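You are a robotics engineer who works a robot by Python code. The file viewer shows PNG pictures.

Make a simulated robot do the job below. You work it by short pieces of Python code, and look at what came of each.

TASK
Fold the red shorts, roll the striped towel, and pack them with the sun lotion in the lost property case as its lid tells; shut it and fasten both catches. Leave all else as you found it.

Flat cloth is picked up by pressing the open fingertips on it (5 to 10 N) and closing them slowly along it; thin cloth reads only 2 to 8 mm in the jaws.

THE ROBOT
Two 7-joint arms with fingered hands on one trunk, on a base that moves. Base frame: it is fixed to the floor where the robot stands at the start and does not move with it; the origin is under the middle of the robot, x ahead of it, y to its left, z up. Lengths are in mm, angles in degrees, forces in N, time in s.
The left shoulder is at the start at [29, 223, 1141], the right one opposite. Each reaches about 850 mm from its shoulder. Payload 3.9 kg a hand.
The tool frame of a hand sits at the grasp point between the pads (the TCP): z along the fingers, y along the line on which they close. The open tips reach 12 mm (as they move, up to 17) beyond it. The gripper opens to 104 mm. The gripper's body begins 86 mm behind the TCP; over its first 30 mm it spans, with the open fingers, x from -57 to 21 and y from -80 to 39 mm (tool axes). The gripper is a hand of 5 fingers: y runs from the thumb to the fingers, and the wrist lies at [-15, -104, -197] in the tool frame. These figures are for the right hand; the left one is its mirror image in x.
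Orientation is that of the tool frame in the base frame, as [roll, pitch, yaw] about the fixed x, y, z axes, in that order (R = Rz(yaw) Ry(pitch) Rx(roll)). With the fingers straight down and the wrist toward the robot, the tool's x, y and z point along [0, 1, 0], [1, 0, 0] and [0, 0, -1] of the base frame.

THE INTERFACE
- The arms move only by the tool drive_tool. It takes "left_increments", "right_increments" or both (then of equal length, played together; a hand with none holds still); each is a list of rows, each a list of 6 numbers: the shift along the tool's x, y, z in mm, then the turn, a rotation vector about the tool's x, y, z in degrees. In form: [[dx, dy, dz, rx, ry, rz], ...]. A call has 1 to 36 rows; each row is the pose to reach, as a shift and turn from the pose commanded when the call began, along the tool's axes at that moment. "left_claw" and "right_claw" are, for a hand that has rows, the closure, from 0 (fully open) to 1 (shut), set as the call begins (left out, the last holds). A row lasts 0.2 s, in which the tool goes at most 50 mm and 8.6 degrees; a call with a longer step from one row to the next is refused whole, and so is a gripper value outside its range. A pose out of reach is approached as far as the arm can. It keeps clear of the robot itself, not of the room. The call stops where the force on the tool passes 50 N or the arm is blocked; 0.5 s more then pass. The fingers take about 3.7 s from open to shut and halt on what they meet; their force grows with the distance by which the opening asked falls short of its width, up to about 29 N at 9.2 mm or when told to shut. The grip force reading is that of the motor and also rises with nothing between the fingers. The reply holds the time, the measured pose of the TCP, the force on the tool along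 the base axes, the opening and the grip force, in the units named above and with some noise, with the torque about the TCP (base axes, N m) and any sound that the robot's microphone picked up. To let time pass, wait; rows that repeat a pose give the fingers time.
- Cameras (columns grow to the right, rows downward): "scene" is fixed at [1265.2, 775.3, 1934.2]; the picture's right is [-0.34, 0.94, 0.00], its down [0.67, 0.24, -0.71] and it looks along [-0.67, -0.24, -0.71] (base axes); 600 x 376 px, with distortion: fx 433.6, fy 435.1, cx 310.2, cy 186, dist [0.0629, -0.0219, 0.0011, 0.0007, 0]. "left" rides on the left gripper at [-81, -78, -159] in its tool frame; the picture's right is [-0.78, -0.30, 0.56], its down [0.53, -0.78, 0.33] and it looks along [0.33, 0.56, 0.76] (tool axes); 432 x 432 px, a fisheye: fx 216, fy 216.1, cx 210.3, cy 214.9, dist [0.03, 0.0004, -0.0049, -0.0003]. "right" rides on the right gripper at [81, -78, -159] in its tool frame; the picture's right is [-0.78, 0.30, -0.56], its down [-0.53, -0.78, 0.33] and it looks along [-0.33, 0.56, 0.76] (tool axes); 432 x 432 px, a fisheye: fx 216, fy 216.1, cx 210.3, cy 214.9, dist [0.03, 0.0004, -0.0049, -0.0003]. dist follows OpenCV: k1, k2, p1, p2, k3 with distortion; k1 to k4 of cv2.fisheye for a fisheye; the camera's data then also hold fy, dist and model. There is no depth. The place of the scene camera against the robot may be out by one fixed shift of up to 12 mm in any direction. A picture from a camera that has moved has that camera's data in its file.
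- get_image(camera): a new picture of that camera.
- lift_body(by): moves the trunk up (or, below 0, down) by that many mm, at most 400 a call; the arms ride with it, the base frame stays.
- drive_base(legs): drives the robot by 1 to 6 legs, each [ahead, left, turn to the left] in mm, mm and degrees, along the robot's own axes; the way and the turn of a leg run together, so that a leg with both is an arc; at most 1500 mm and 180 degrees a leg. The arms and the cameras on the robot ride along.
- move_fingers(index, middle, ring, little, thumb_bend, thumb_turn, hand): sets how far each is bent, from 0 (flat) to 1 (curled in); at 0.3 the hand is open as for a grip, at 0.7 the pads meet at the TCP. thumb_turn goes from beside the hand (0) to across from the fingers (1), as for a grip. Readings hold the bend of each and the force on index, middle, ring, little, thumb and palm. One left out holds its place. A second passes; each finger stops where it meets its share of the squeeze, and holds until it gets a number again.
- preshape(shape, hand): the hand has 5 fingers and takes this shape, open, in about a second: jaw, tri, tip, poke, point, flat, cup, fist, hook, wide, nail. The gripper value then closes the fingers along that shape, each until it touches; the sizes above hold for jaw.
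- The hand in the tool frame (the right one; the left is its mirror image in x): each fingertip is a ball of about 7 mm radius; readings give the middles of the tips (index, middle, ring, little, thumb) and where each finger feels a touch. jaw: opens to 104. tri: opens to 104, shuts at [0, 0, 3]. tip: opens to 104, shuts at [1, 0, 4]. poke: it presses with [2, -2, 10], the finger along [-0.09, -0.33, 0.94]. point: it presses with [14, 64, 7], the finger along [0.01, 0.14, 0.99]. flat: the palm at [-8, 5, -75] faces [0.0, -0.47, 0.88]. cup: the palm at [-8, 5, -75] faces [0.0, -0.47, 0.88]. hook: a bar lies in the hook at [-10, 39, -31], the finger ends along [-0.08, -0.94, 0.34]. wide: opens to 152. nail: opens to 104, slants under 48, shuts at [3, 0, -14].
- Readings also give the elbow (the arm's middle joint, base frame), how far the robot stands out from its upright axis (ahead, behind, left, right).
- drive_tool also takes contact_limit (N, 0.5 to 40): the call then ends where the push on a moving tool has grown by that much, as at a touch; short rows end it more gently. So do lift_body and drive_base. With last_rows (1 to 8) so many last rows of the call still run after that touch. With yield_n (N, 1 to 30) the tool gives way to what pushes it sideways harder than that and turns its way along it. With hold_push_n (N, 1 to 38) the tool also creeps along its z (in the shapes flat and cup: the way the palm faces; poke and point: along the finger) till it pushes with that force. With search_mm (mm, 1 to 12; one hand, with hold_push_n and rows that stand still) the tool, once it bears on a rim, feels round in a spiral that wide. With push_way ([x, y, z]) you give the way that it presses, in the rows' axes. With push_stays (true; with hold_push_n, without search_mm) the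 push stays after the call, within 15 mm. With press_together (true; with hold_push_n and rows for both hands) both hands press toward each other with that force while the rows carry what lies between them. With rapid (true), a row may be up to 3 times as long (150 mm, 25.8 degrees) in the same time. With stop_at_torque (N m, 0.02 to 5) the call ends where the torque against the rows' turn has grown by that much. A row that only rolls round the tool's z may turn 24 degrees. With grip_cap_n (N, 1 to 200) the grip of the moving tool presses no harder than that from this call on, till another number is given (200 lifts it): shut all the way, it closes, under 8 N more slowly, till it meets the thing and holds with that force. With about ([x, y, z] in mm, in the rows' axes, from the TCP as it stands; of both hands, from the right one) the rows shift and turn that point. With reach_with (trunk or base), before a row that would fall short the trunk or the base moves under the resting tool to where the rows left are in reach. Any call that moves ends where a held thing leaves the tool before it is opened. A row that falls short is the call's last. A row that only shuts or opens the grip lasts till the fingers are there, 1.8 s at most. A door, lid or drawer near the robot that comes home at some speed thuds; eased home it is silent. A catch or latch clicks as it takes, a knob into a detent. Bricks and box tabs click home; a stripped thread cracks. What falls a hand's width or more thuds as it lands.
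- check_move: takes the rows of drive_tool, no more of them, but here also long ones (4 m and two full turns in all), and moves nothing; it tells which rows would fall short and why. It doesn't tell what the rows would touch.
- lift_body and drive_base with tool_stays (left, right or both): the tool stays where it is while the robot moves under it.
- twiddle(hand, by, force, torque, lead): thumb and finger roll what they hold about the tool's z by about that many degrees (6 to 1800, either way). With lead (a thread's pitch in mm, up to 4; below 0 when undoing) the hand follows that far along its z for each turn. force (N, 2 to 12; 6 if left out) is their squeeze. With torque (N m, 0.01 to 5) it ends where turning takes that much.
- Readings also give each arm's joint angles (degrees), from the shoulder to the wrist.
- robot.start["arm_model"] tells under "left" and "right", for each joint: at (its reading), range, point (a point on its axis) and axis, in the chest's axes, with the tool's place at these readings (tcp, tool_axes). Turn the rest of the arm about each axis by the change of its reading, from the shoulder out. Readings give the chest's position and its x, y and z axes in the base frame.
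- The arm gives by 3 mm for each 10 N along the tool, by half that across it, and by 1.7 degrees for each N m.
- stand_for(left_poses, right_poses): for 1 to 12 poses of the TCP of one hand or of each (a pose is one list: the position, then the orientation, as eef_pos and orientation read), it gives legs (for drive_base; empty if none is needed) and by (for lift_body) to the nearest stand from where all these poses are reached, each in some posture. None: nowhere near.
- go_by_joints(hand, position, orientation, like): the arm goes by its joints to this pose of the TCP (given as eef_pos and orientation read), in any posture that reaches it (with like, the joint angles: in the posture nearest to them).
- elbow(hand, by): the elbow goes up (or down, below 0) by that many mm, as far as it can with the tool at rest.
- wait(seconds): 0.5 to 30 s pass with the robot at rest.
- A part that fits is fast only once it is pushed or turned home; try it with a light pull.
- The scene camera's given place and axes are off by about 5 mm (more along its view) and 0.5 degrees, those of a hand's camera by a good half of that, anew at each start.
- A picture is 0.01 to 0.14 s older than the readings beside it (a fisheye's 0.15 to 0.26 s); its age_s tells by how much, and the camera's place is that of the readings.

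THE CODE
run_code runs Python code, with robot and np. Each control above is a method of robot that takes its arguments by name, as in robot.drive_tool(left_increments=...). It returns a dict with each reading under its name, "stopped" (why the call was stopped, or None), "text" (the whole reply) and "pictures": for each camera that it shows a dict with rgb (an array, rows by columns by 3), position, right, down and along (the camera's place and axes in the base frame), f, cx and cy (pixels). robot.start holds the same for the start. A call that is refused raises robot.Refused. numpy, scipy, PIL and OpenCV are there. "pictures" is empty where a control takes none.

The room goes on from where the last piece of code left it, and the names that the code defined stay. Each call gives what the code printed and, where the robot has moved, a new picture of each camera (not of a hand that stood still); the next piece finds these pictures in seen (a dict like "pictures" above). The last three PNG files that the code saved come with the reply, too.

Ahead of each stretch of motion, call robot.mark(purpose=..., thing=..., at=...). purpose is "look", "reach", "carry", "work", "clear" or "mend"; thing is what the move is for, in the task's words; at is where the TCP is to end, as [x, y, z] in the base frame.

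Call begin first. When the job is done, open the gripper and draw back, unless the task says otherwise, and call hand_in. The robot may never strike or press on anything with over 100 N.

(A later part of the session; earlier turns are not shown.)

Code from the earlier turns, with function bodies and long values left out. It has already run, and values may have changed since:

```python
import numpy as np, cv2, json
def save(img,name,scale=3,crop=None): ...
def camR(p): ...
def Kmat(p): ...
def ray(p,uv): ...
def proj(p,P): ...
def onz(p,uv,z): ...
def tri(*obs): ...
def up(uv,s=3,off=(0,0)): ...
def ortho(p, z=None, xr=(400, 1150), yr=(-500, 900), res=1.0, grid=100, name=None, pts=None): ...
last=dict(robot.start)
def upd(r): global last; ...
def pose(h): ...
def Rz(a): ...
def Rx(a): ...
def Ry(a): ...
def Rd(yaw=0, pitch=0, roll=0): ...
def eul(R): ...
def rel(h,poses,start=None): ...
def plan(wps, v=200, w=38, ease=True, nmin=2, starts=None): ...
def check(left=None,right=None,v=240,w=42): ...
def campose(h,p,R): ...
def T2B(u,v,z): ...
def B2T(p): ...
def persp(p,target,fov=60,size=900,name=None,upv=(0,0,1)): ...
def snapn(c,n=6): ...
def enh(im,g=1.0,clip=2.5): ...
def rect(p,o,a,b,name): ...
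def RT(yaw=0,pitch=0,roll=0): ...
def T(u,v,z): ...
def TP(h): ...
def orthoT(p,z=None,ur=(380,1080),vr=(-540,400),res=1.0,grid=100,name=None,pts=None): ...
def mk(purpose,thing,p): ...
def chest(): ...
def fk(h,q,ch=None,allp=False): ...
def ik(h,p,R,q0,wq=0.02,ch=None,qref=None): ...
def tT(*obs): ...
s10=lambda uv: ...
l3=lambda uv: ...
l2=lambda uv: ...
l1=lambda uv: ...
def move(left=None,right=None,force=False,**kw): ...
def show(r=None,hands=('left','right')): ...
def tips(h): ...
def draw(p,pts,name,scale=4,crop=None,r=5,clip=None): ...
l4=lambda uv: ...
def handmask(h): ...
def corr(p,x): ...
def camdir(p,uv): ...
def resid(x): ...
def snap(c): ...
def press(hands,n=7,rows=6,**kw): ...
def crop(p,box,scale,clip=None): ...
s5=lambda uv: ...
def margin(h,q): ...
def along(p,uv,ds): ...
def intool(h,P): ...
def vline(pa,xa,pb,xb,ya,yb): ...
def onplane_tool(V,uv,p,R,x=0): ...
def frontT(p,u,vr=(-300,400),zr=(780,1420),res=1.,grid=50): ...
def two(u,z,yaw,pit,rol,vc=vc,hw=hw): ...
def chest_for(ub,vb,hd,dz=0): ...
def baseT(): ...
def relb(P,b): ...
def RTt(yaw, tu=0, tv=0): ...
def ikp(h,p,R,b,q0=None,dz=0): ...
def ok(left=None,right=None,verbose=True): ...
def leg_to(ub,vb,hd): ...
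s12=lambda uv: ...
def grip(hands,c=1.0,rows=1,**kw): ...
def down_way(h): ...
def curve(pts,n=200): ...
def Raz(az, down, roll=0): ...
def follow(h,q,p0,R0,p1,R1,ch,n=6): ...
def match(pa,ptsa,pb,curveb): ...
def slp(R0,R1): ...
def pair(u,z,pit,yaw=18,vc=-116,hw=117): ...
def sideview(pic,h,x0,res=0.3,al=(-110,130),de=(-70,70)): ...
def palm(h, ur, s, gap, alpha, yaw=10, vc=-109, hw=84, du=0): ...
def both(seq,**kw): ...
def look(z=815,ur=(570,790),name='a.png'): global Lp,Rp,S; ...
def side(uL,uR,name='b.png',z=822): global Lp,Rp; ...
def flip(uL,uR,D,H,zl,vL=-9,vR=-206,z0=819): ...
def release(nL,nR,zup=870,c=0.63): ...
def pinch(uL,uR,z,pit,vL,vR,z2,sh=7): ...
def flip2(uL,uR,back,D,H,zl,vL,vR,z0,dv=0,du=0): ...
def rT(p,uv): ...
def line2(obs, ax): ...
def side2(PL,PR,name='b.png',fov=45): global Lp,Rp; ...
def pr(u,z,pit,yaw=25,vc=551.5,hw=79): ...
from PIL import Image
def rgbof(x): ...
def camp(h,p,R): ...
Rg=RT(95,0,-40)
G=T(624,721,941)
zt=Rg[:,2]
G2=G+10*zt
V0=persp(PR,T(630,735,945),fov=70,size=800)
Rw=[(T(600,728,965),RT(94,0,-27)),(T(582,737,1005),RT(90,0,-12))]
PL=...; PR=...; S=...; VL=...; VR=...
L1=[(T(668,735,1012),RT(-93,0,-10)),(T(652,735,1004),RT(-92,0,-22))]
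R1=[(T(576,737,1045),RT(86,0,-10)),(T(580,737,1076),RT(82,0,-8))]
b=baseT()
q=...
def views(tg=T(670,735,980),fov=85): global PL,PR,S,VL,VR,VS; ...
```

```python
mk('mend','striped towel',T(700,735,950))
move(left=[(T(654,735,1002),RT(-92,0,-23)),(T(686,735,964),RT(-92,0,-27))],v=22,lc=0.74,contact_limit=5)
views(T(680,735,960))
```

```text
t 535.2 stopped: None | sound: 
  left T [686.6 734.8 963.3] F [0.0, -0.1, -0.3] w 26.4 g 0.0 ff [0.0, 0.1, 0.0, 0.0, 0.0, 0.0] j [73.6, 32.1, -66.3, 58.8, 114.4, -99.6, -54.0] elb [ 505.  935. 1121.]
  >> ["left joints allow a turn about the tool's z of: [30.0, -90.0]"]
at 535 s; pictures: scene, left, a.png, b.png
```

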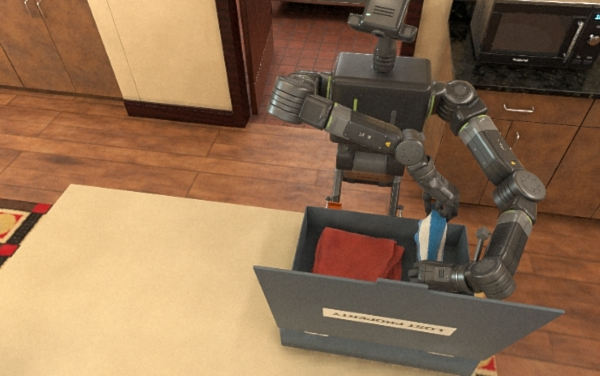

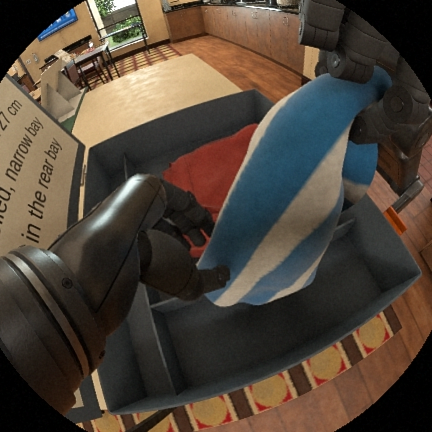

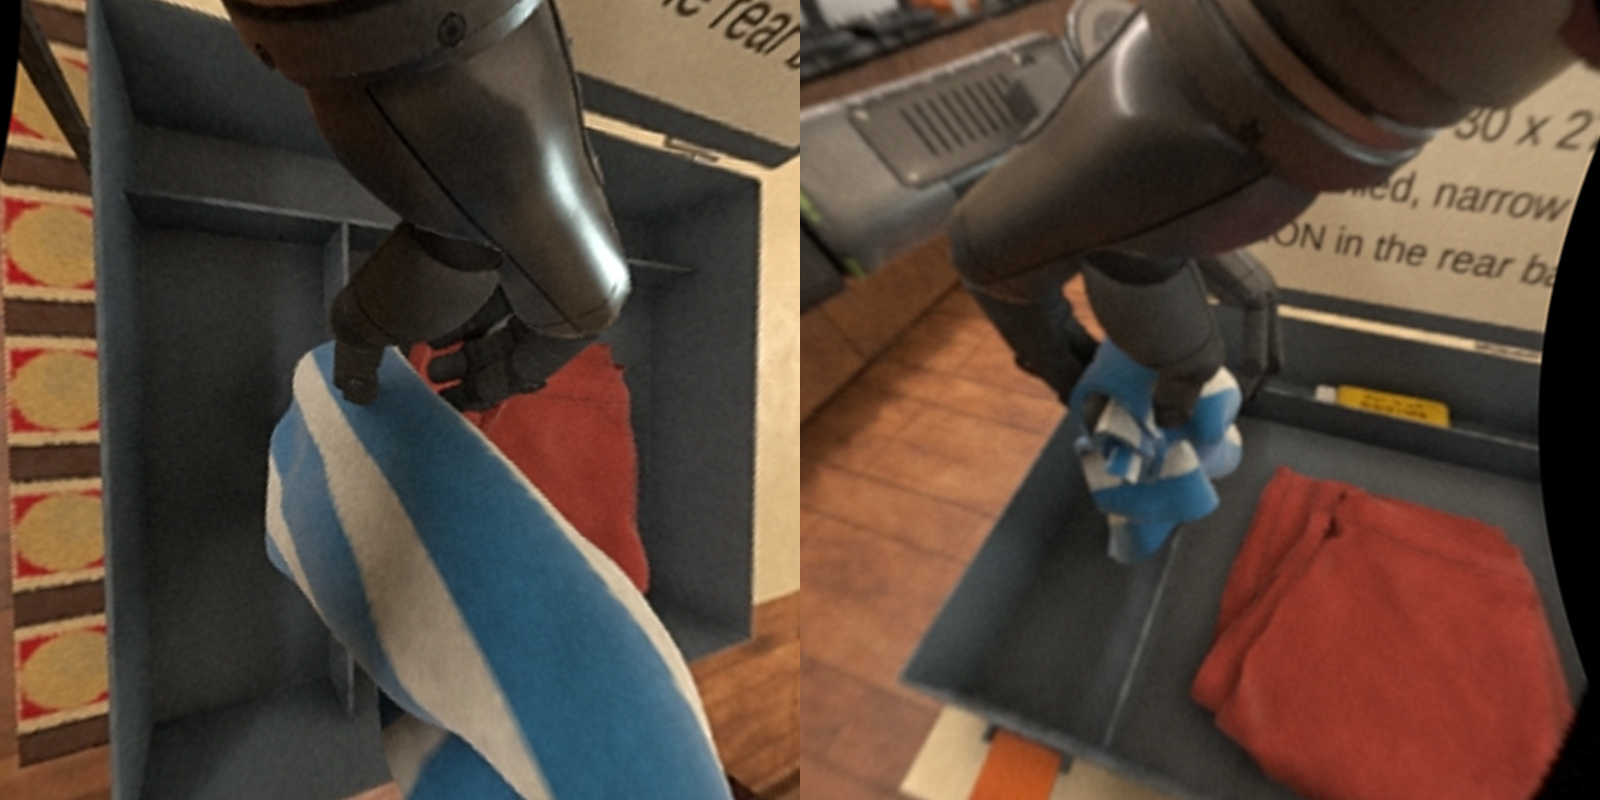

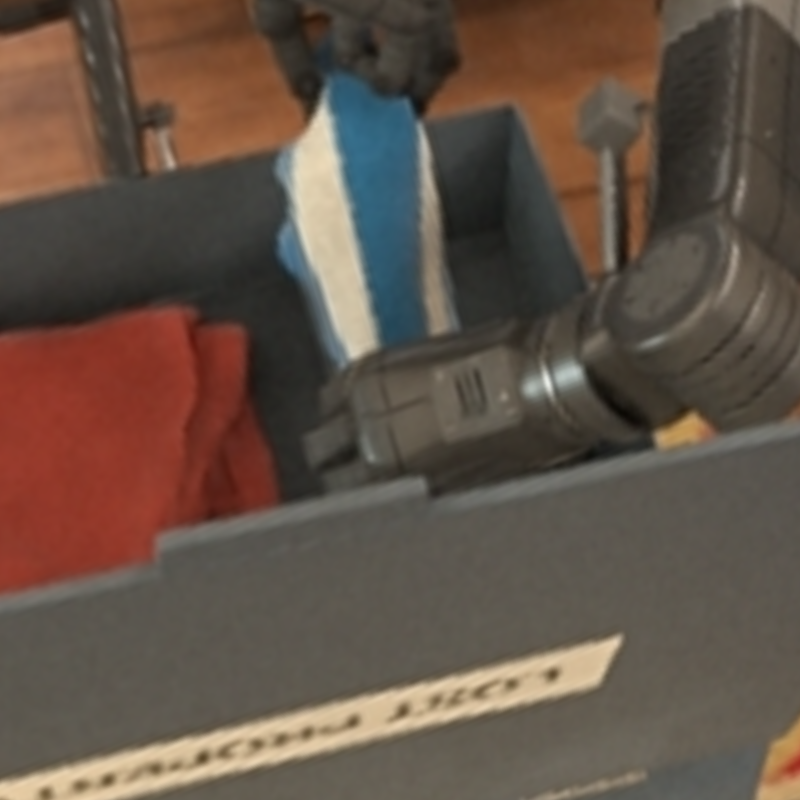

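```python
def near(pa,uva,pb,cb):
    cb=np.array(cb,float); t=np.linspace(0,len(cb)-1,300)
    c=np.c_[np.interp(t,range(len(cb)),cb[:,0]),np.interp(t,range(len(cb)),cb[:,1])]
    best=min(((tT((pa,uva),(pb,tuple(x))),x) for x in c),key=lambda z:z[0][1][0])
    return best[0][0],best[0][1][0],best[1].round()
cL=[(548,795),(505,700),(455,603),(405,505),(355,420),(312,352)]
for uv in [(412,105),(416,170),(419,230),(424,290),(428,335)]:
    print('left boundary',near(VS,uv,VL,cL))
cL2=[(715,790),(690,720),(650,630),(590,550),(510,462),(440,395),(395,345)]
for uv in [(335,110),(345,180),(362,245),(372,300),(377,345)]:
    print('right boundary',near(VS,uv,VL,cL2))
oL=B2T(np.array(PL['position'])); print(oL, np.array([B2T(t) for t in tips('left')]).round())
for uv in [(312,352),(395,345),(296,385),(272,440),(266,520),(285,580)]:
    d=B2T(ray(VL,uv)[1]) if isinstance(ray(VL,uv),tuple) else B2T(ray(VL,uv))
    print(uv,[ (oL+d*(z-oL[2])/d[2]).round() for z in (900,870,840)])
z1=persp(PR,T(640,735,920),fov=35,size=900,upv=T(1,0,0)); Image.fromarray(rgbof(z1).astype(np.uint8)).save('c.png')
```

```text
left boundary (array([ 613. ,  759. , 1085.3]), 3.0, array([548., 795.]))
left boundary (array([ 626.8,  757.3, 1060.8]), 0.0, array([482., 656.]))
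left boundary (array([ 638.6,  755.6, 1032.1]), 0.1, array([431., 556.]))
left boundary (array([ 651.4,  754.8, 1002.9]), 0.1, array([395., 489.]))
left boundary (array([660.5, 754.5, 979.8]), 0.0, array([374., 452.]))
right boundary (array([ 609. ,  723.8, 1091.1]), 0.6, array([715., 790.]))
right boundary (array([ 634.1,  721.8, 1072.2]), 0.0, array([640., 617.]))
right boundary (array([ 652.4,  724.6, 1046.8]), 0.1, array([554., 510.]))
right boundary (array([ 665.5,  725.8, 1021.8]), 0.0, array([498., 450.]))
right boundary (array([674.8, 725.5, 999.3]), 0.1, array([463., 417.]))
[ 689.08489269  811.62570069 1141.55357689] [[679. 714. 962.]
 [694. 715. 955.]
 [710. 713. 950.]
 [730. 711. 954.]
 [686. 756. 961.]]
(312, 352) [array([704., 762., 900.]), array([706., 756., 870.]), array([708., 750., 840.])]
(395, 345) [array([710., 713., 900.]), array([712., 700., 870.]), array([715., 688., 840.])]
(296, 385) [array([686., 771., 900.]), array([686., 766., 870.]), array([685., 761., 840.])]
(272, 440) [array([657., 784., 900.]), array([653., 781., 870.]), array([648., 777., 840.])]
(266, 520) [array([613., 788., 900.]), array([604., 785., 870.]), array([595., 782., 840.])]
(285, 580) [array([579., 778., 900.]), array([565., 774., 870.]), array([551., 770., 840.])]
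at 535 s; pictures: c.png
```

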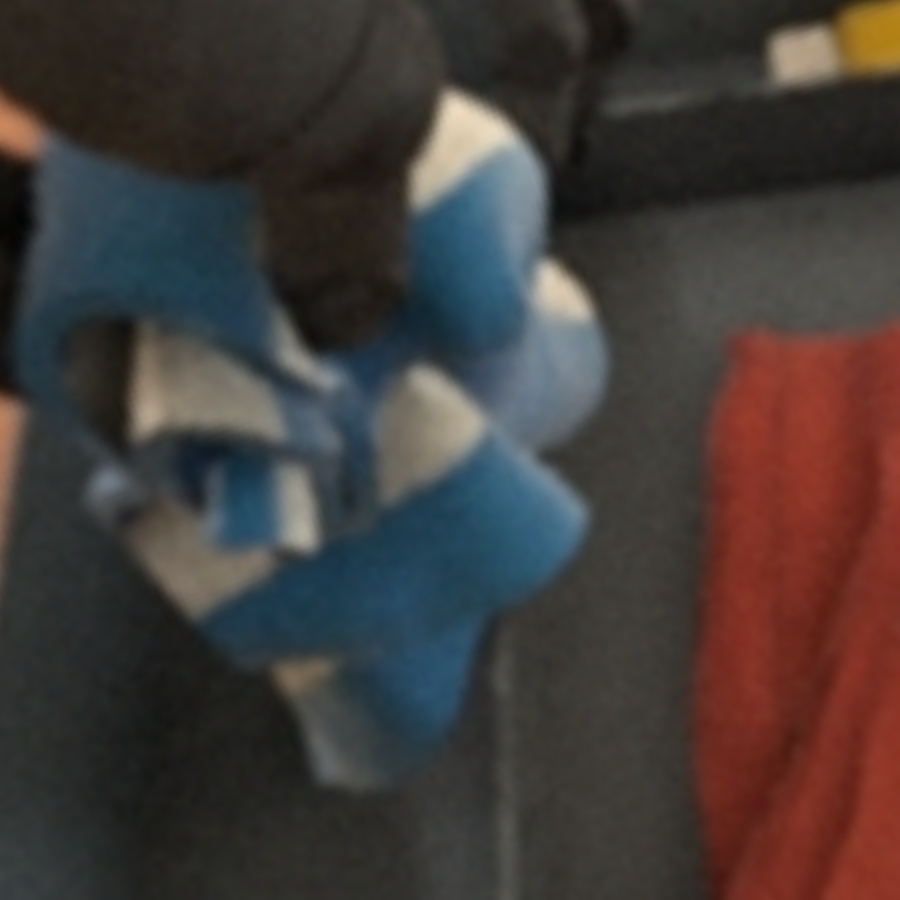

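```python
G=T(655,734,920); Rg=RT(-91,0,-47)
mk('mend','striped towel',G)
pre=[(T(696,734,957),RT(-91,0,-30))]
if ok(left=pre+[(T(680,734,938),RT(-91,0,-39)),(G,Rg)]):
    move(left=pre,v=8,w=5,lc=0.0,hold=5,quiet=True)
    move(left=[(T(680,734,938),RT(-91,0,-39)),(G,Rg)],v=60)
    views(T(660,735,940))
```

```text
3 rows: every row is in reach
t 540.2 stopped: None | sound: 
  left T [654.5 734.5 920.1] F [0.2, -0.3, -0.1] w 102.9 g 0.2 ff [0.0, 0.0, 0.0, 0.1, 0.0, 0.0] j [70.0, 24.3, -70.7, 41.2, 120.2, -110.0, -53.7] elb [ 516.  894. 1095.]
  >> ["left joints allow a turn about the tool's z of: [10.0, -130.0]"]
at 540 s; pictures: scene, left, a.png, b.png
```

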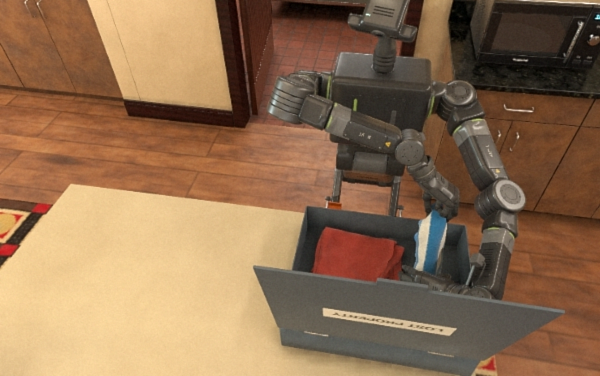

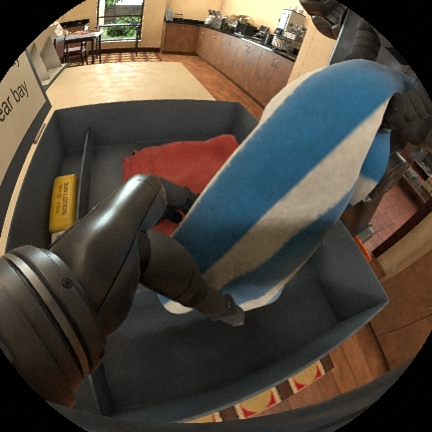

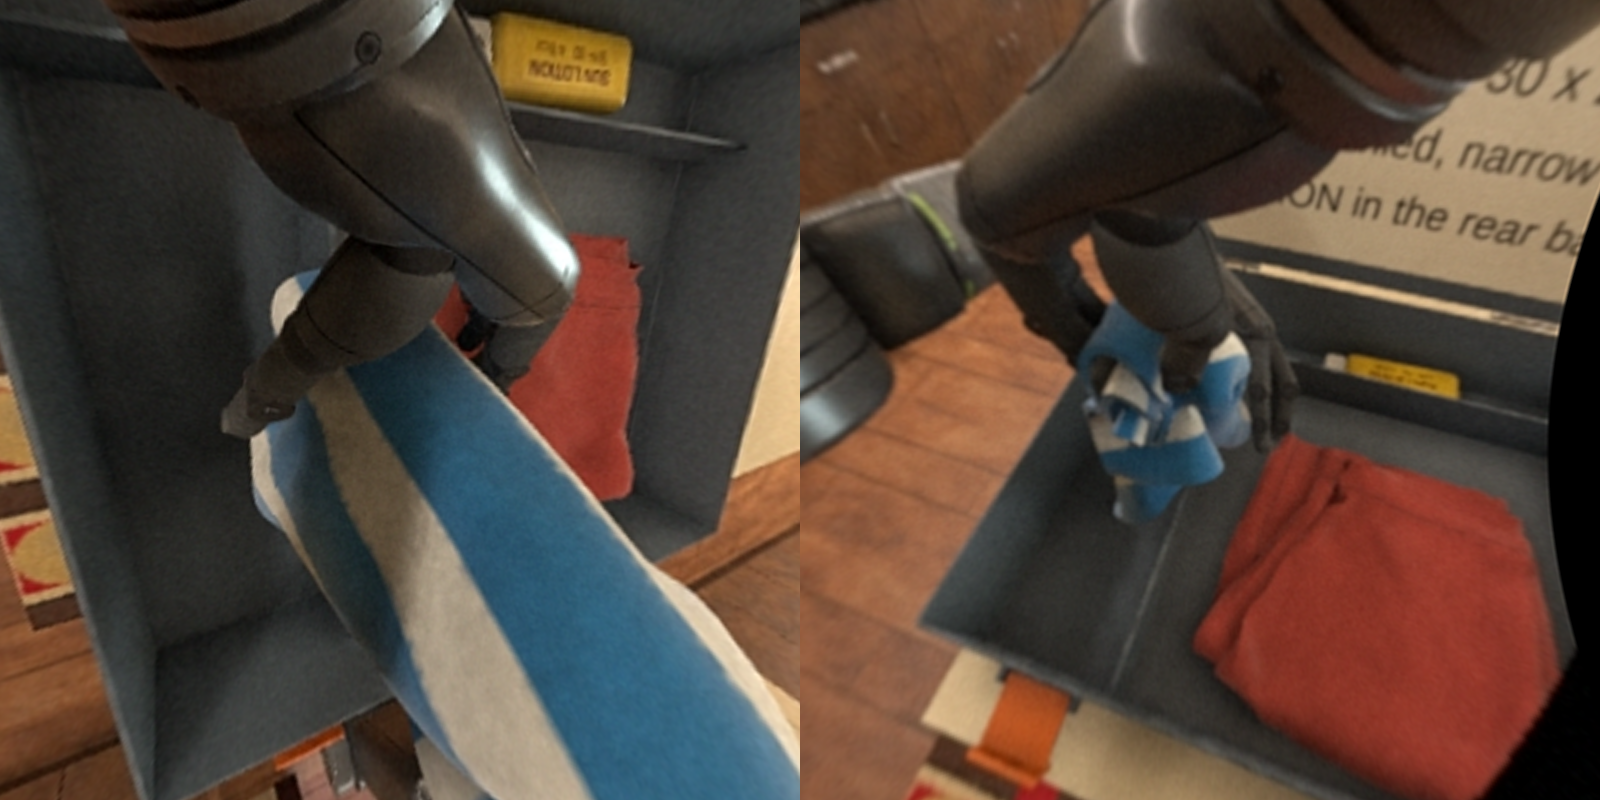

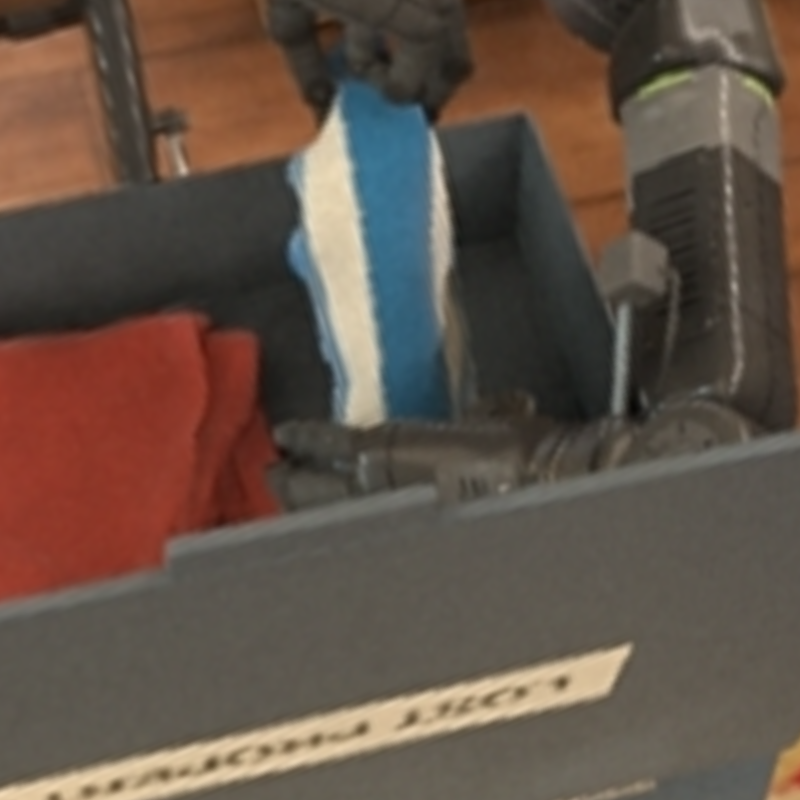

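```python
mk('mend','striped towel',T(712,700,985))
move(left=[(T(652,734,917),Rg)],v=10,lc=0.88,hold=10,quiet=True); show(None,('left',))
Lw=[(T(694,718,943),RT(-91,0,-22)),(T(712,700,985),RT(-90,0,3))]
Rw=[(T(542,718,1039),RT(84,0,-10)),(T(524,700,985),RT(87,0,-10))]
if ok(left=Lw,right=Rw):
    move(left=Lw,right=Rw,v=80)
    views(T(620,700,950),fov=95)
```

```text
t 545.0 stopped: None | sound: 
  left T [652.4 733.5 917.5] F [-0.1, -0.1, 0.5] w 5.1 g 0.5 ff [0.0, 0.0, 0.0, 0.0, 0.0, 0.0] j [69.5, 24.7, -70.6, 42.1, 120.1, -109.5, -53.4] elb [ 514.  896. 1093.]
  >> ["left joints allow a turn about the tool's z of: [10.0, -130.0]"]
6 rows: every row is in reach
t 547.7 stopped: None | sound: 
  left T [711.1 700.5 984.5] F [-0.5, -0.2, -0.6] w 0.0 g 0.6 ff [0.1, 0.0, 0.1, 0.0, 0.1, 0.0] j [72.6, 41.8, -64.3, 86.7, 101.6, -75.2, -51.5] elb [ 474.  982. 1127.]
  right T [523.6 699.5 985.5] F [0.5, 0.1, 0.4] w 9.3 g 8.4 ff [0.0, 0.1, 0.0, 0.0, 0.1, 0.1] j [118.4, 1.9, -116.9, 114.0, 70.4, -26.8, 39.2] elb [ 524.  337. 1342.]
  >> ["left joints allow a turn about the tool's z of: [130.0, -200.0]", "right joints allow a turn about the tool's z of: [120.0, 0.0]"]
at 549 s; pictures: scene, right, left, a.png, b.png
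```

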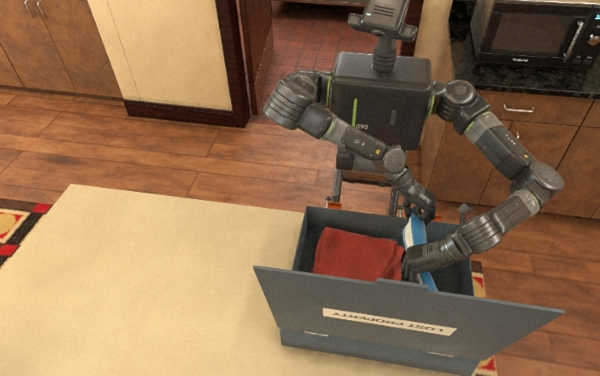

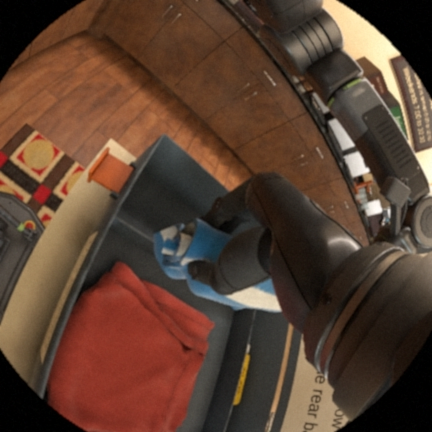

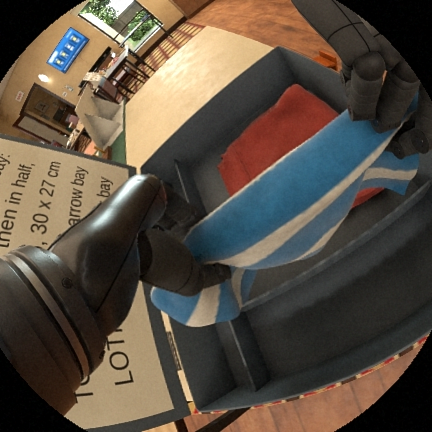

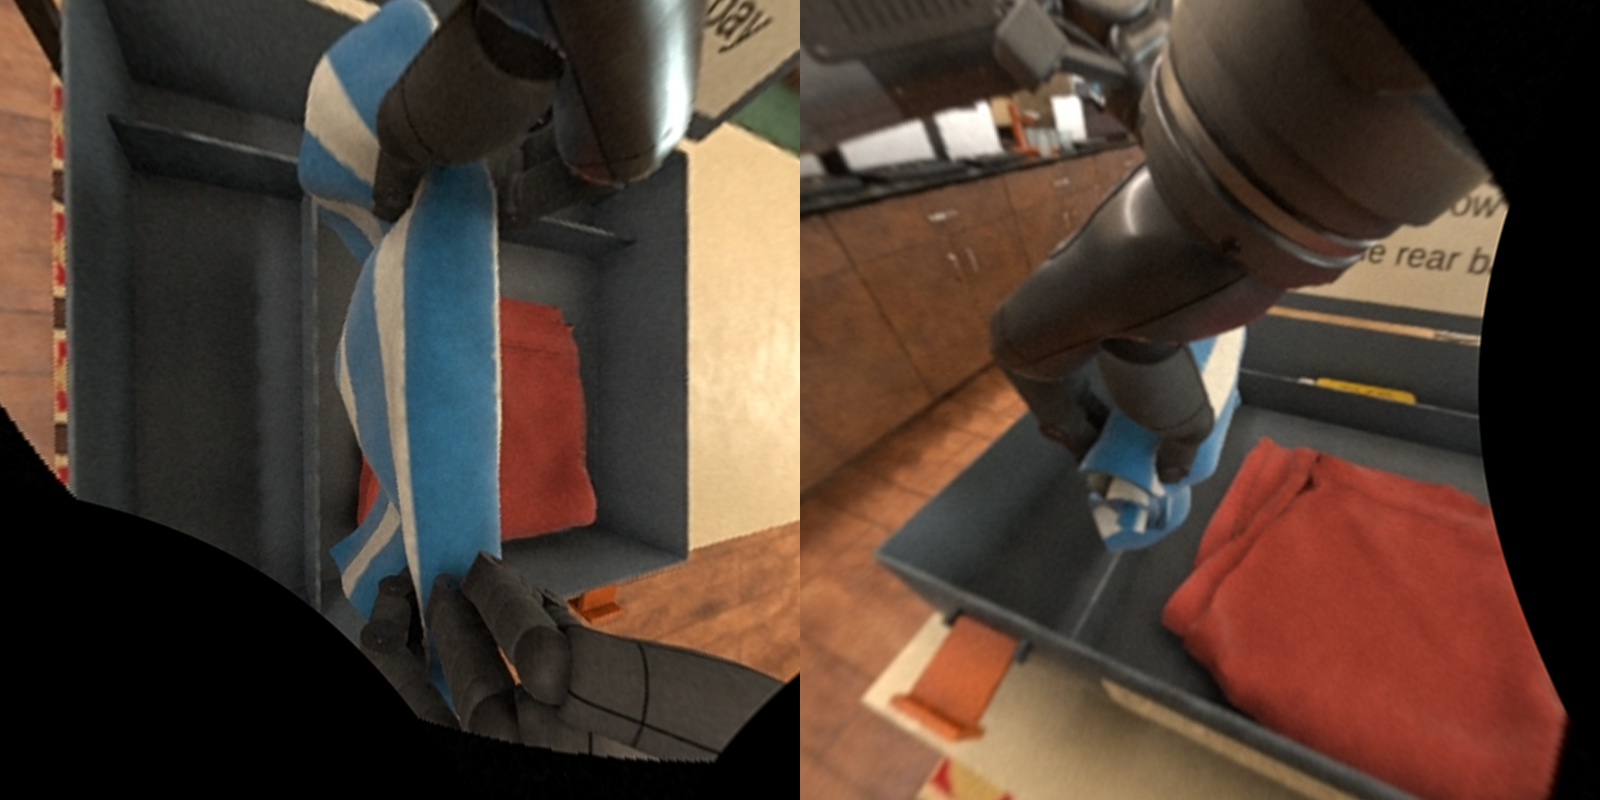

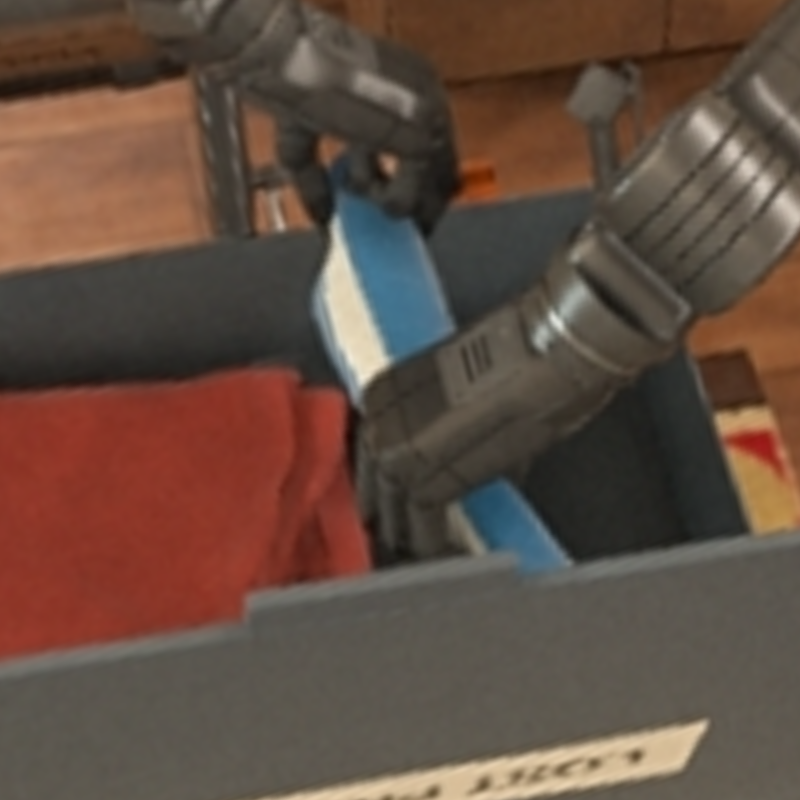

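```python
ims=[orthoT(PL,z=z,ur=(420,900),vr=(640,900),res=0.55,grid=20) for z in (859,905,1000)]
Image.fromarray(np.hstack(ims).astype(np.uint8)).save('a.png')
print(B2T(np.array(PL['position'])))
for h in ('left','right'): print(np.array([B2T(t) for t in tips(h)]).round())
```

```text
[ 621.6526925   777.81515425 1138.93828849]
[[706. 693. 978.]
 [722. 693. 980.]
 [738. 700. 987.]
 [753. 698. 999.]
 [711. 720. 980.]]
[[ 517.  708.  981.]
 [ 534.  709.  983.]
 [ 536.  695. 1055.]
 [ 547.  693. 1062.]
 [ 524.  683.  983.]]
at 549 s; pictures: a.png
```

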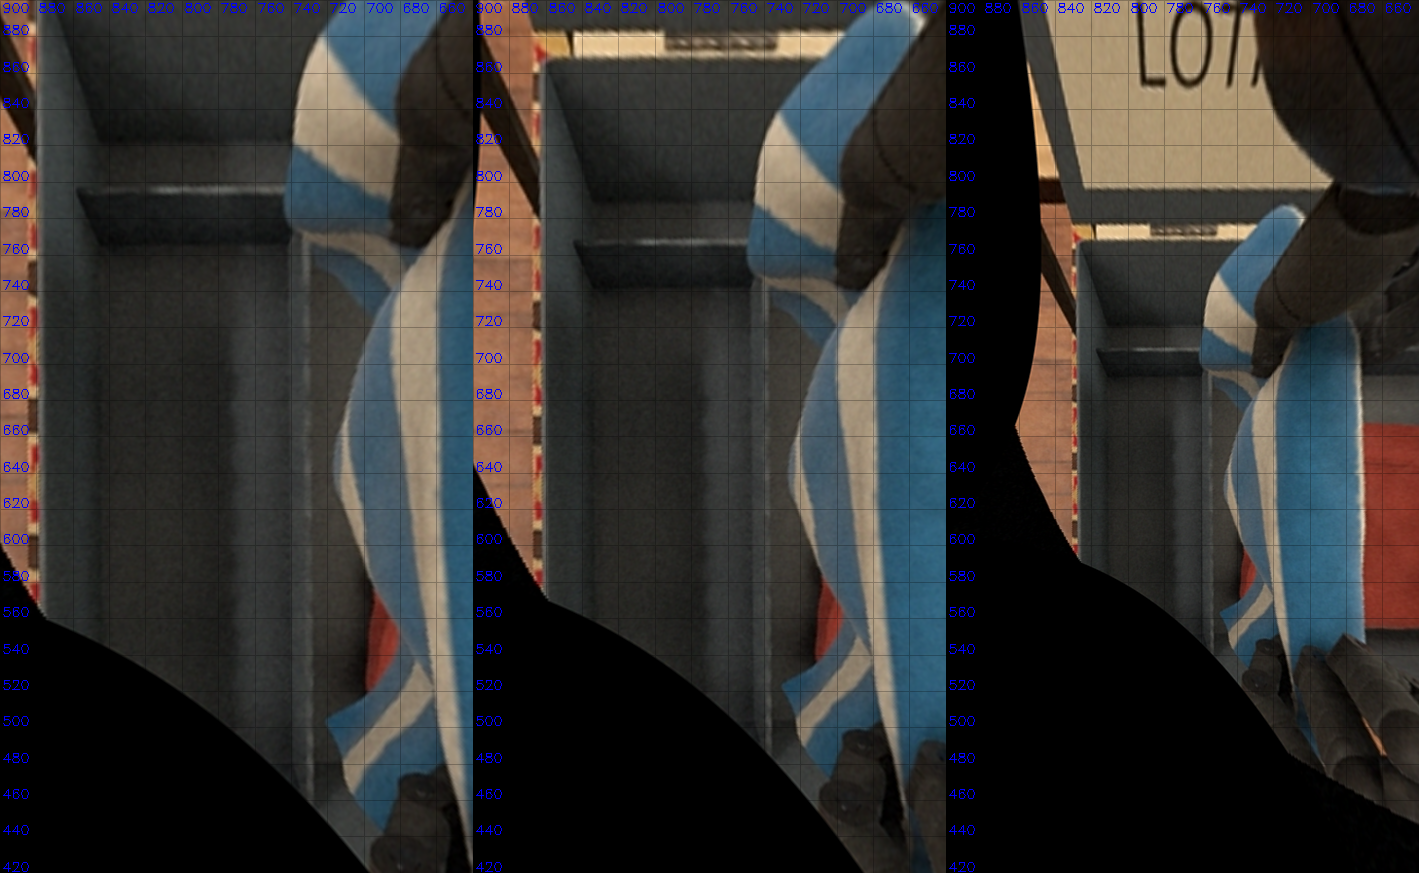

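```python
mk('carry','striped towel',T(697,792,848))
seq=[(710,962),(742,915),(780,893),(798,878),(795,862)]
Lw=[(T(698,v,z),RT(-90,-1.2*i-1,1)) for i,(v,z) in enumerate(seq)]
Rw=[(T(511,v+(2 if i>2 else 0),z),RT(87,1.2*i+1,-6)) for i,(v,z) in enumerate(seq)]
if ok(left=Lw,right=Rw):
    move(left=Lw,right=Rw,v=75)
    views(T(620,780,840),fov=95)
```

```text
4 rows: every row is in reach
t 552.4 stopped: None | sound: 
  left T [698.  794.8 862.2] F [-0.9, -0.1, -0.6] w 0.0 g 0.6 ff [0.0, 0.0, 0.1, 0.0, 0.0, 0.0] j [63.2, 48.1, -68.8, 80.5, 99.6, -71.7, -66.0] elb [ 438. 1008. 1096.]
  right T [511.  797.2 861.3] F [0.2, -0.2, 0.1] w 9.3 g 8.3 ff [0.1, 0.0, 0.0, 0.0, 0.0, 0.0] j [72.0, -4.0, -99.4, 93.6, 50.7, -43.8, 20.3] elb [ 534.  373. 1089.]
  >> ["left joints allow a turn about the tool's z of: [120.0, -210.0]", "right joints allow a turn about the tool's z of: [70.0, -70.0]"]
at 553 s; pictures: scene, right, left, a.png, b.png
```

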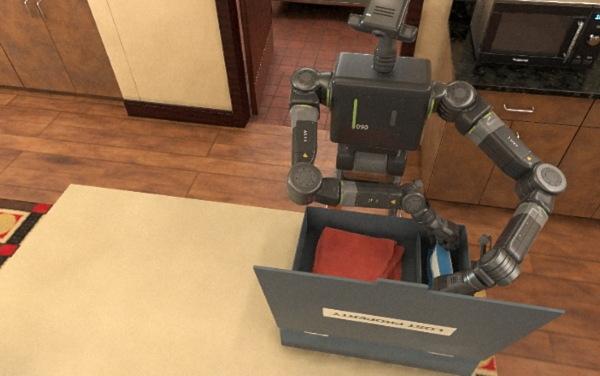

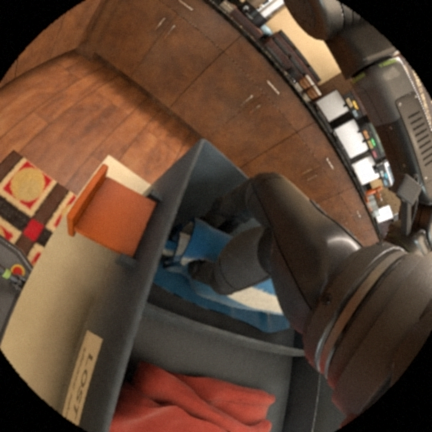

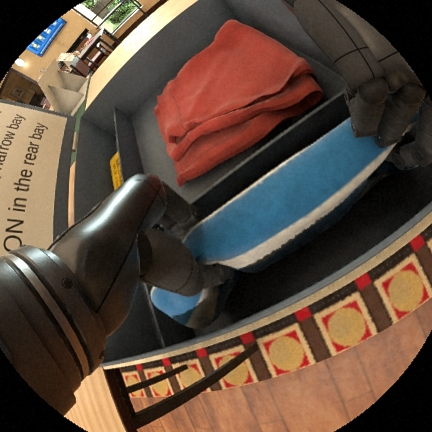

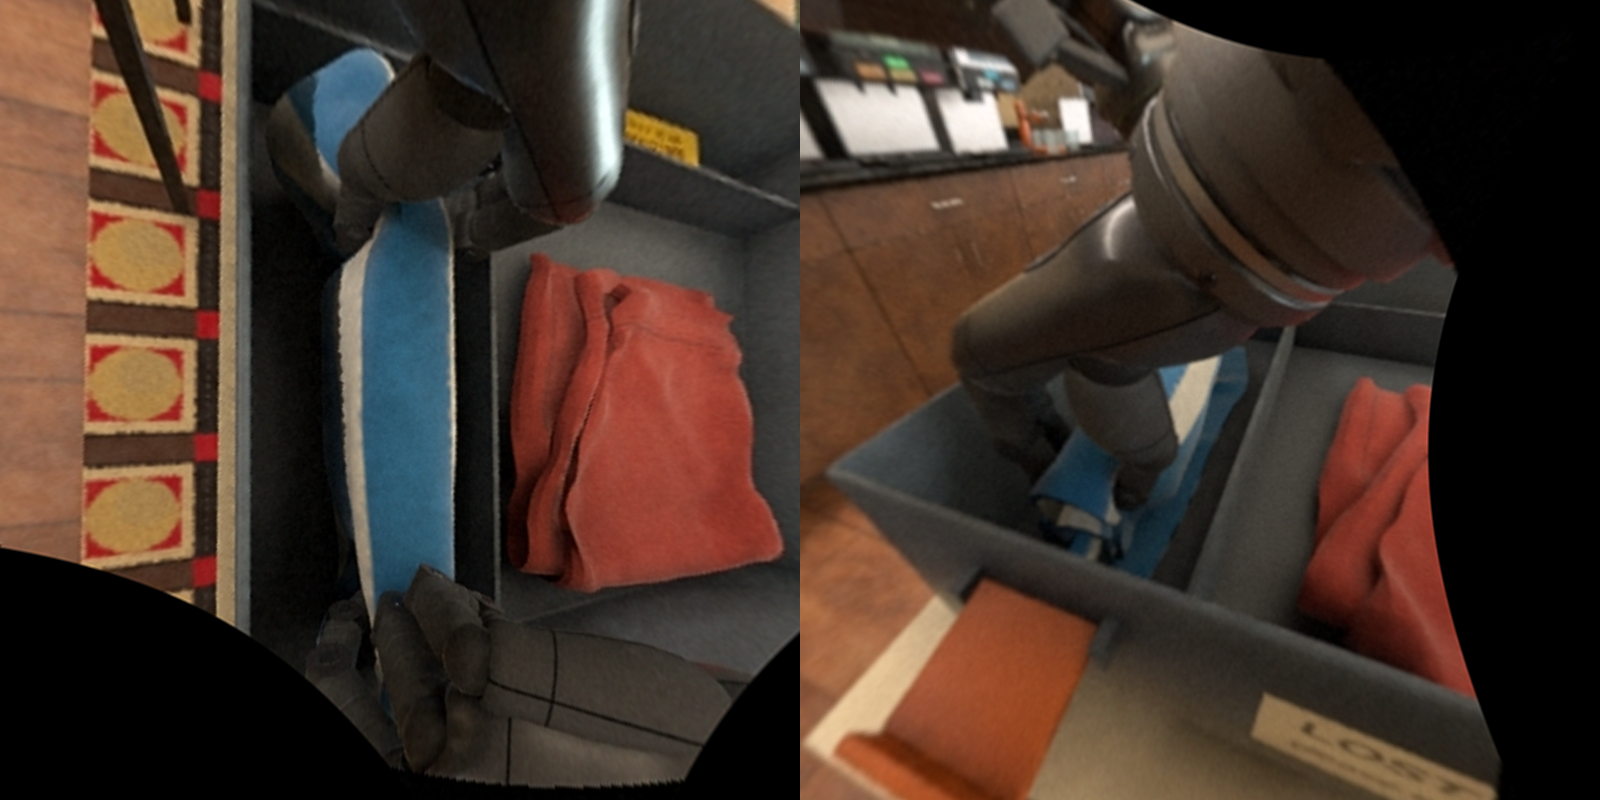

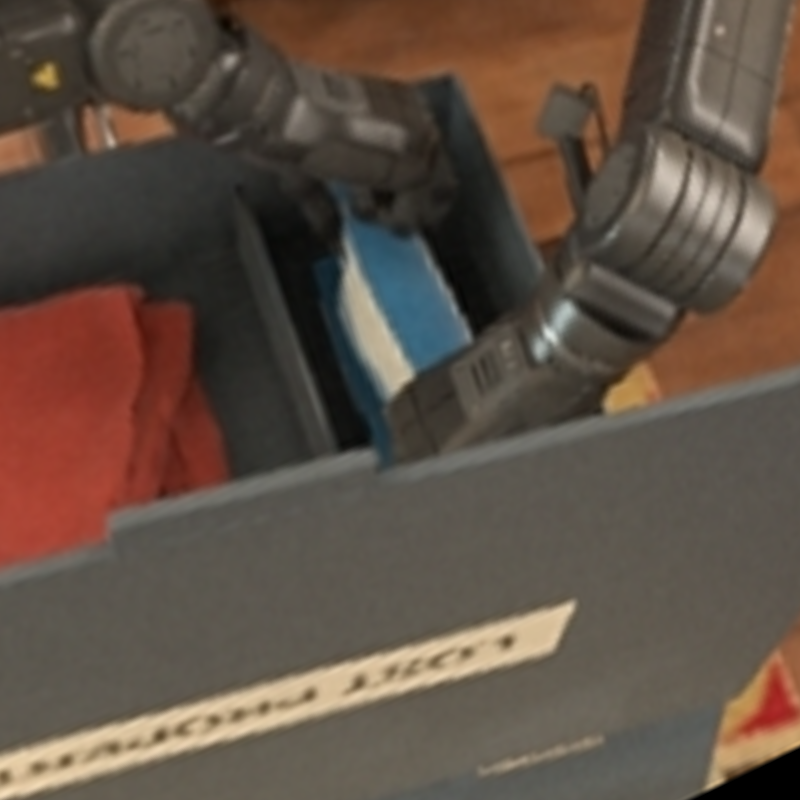

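```python
mk('carry','striped towel',T(698,789,847))
move(left=[(T(698,789,847),RT(-90,-6,1))],right=[(T(512,794,846),RT(87,6,-6))],v=40,quiet=True)
mk('clear','striped towel',T(690,795,960))
move(left=[(T(698,789,853),RT(-90,-6,1))],right=[(T(512,794,852),RT(87,6,-6))],v=6,lc=0.5,rc=0.5,hold=2,grip_cap_n=200)
move(left=[(T(698,789,880),RT(-90,-5,1)),(T(695,792,955),RT(-88,0,0))],right=[(T(512,792,880),RT(87,5,-6)),(T(518,780,955),RT(82,4,-6))],v=55,lc=0.36,rc=0.36)
views(T(620,790,830),fov=95)
```

```text
t 557.7 stopped: None | sound: 
  left T [698.2 793.1 852.5] F [-0.5, 7.3, 0.5] w 52.2 g 0.0 ff [0.0, 7.3, 0.0, 0.0, 0.1, 0.0] j [62.2, 47.7, -69.0, 80.3, 98.7, -70.2, -65.9] elb [ 436. 1007. 1092.]
  right T [512.2 794.5 852.2] F [0.0, -0.1, 0.0] w 51.9 g 0.1 ff [0.0, 0.0, 0.0, 0.1, 0.1, 0.0] j [63.5, -2.4, -92.9, 93.5, 47.6, -48.5, 12.7] elb [ 516.  364. 1047.]
  >> ["left joints allow a turn about the tool's z of: [120.0, -210.0]", "right joints allow a turn about the tool's z of: [60.0, -80.0]"]
t 560.5 stopped: None | sound: 
  left T [694.1 788.1 955.4] F [0.1, -0.2, -0.3] w 65.1 g 0.1 ff [0.1, 0.1, 0.1, 0.0, 0.0, 0.1] j [68.0, 51.4, -62.6, 85.2, 106.5, -78.0, -60.3] elb [ 433. 1021. 1121.]
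  right T [517.1 779.5 955.2] F [-0.3, -0.1, -0.1] w 65.4 g 0.1 ff [0.0, 0.0, 0.0, 0.0, 0.0, 0.0] j [76.6, -2.4, -87.1, 102.1, 55.0, -60.3, 23.6] elb [ 543.  364. 1117.]
  >> ["left joints allow a turn about the tool's z of: [120.0, -210.0]", "right joints allow a turn about the tool's z of: [70.0, -90.0]"]
at 561 s; pictures: scene, right, left, a.png, b.png
```

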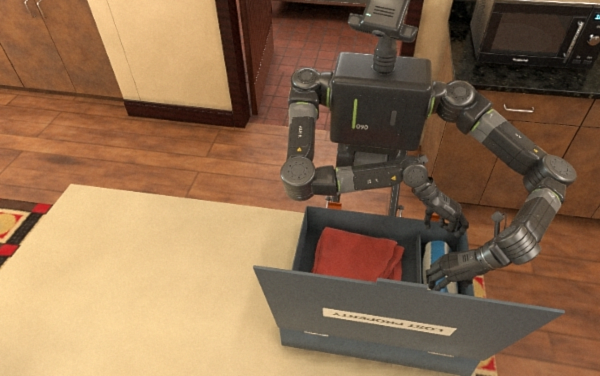

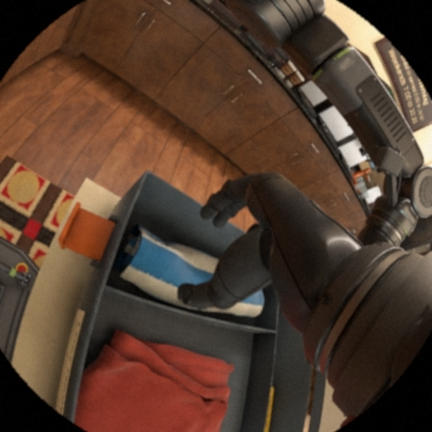

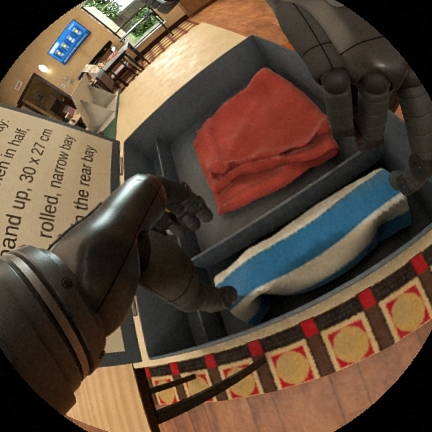

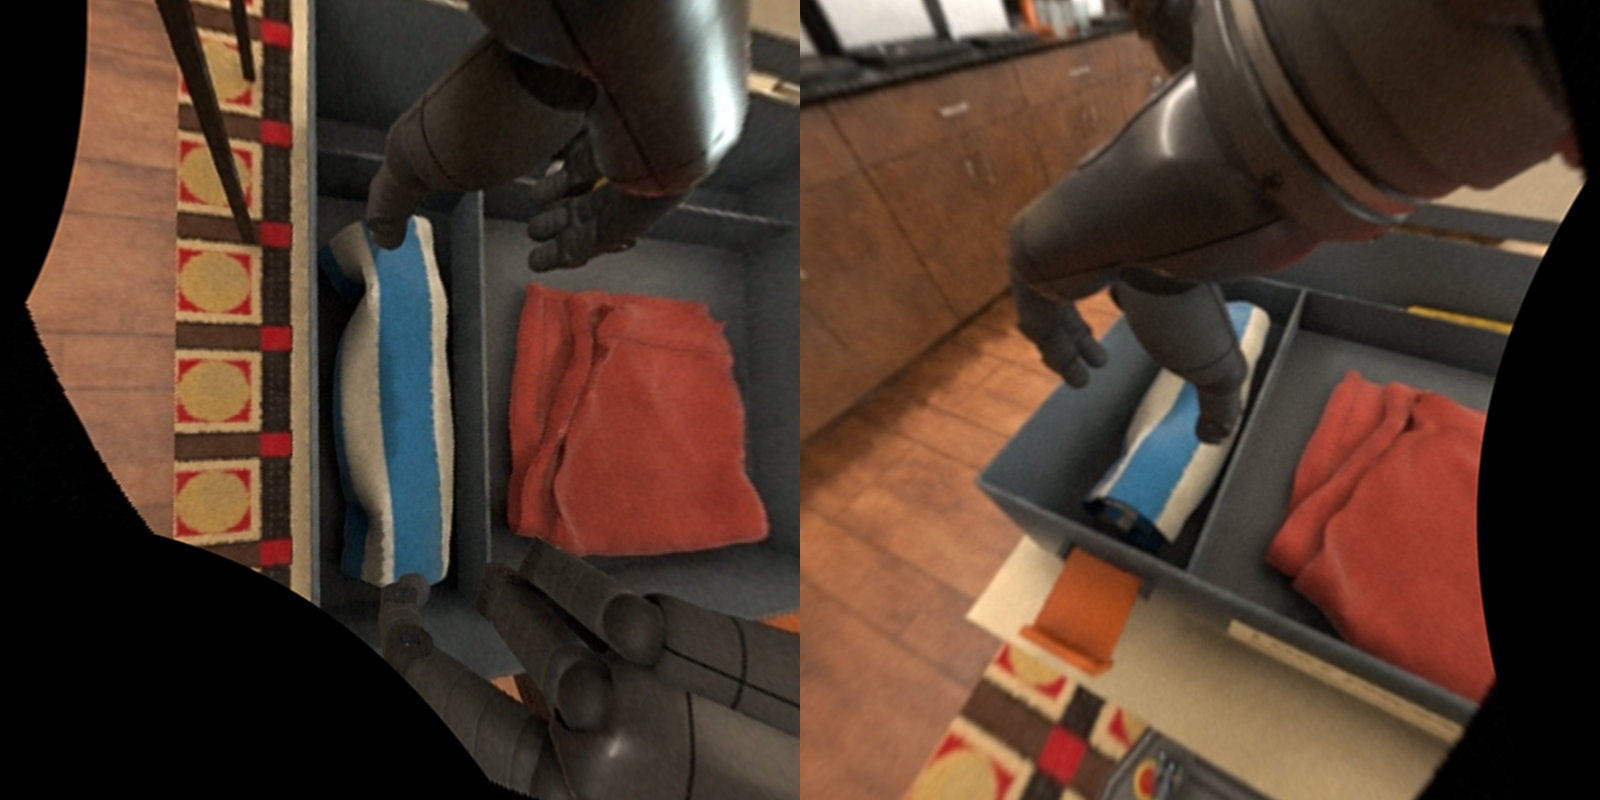

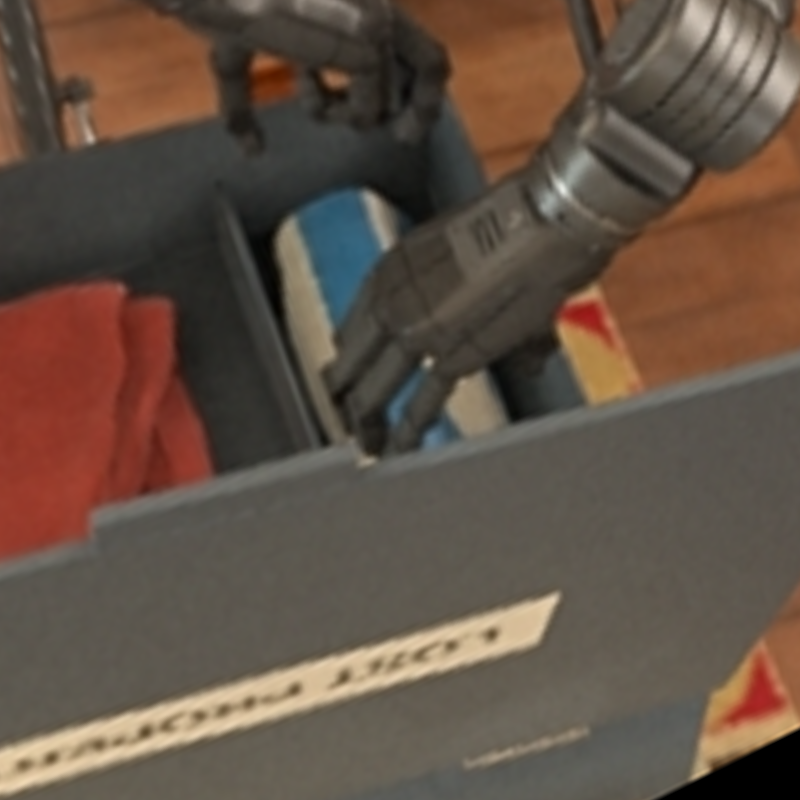

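```python
PR=snapn('right',6); PL=snapn('left',6); S=snapn('scene',8)
z1=persp(PR,T(490,785,835),fov=26,size=700); a=orthoT(PL,z=835,ur=(440,830),vr=(700,900),res=0.557,grid=50)
Image.fromarray(np.hstack([enh(rgbof(z1).astype(np.uint8)),a[:700]]).astype(np.uint8)).save('a.png')
z2=persp(S,T(900,620,1150),fov=48,size=1100); Image.fromarray(rgbof(z2).astype(np.uint8)).save('b.png'); VS=z2
z3=persp(PR,T(430,770,870),fov=36,size=900); Image.fromarray(rgbof(z3).astype(np.uint8)).save('c.png'); VC=z3
print(B2T(np.array(PR['position'])))
```

```text
[ 413.23990611  703.51548039 1103.10021934]
at 561 s; pictures: a.png, b.png, c.png
```

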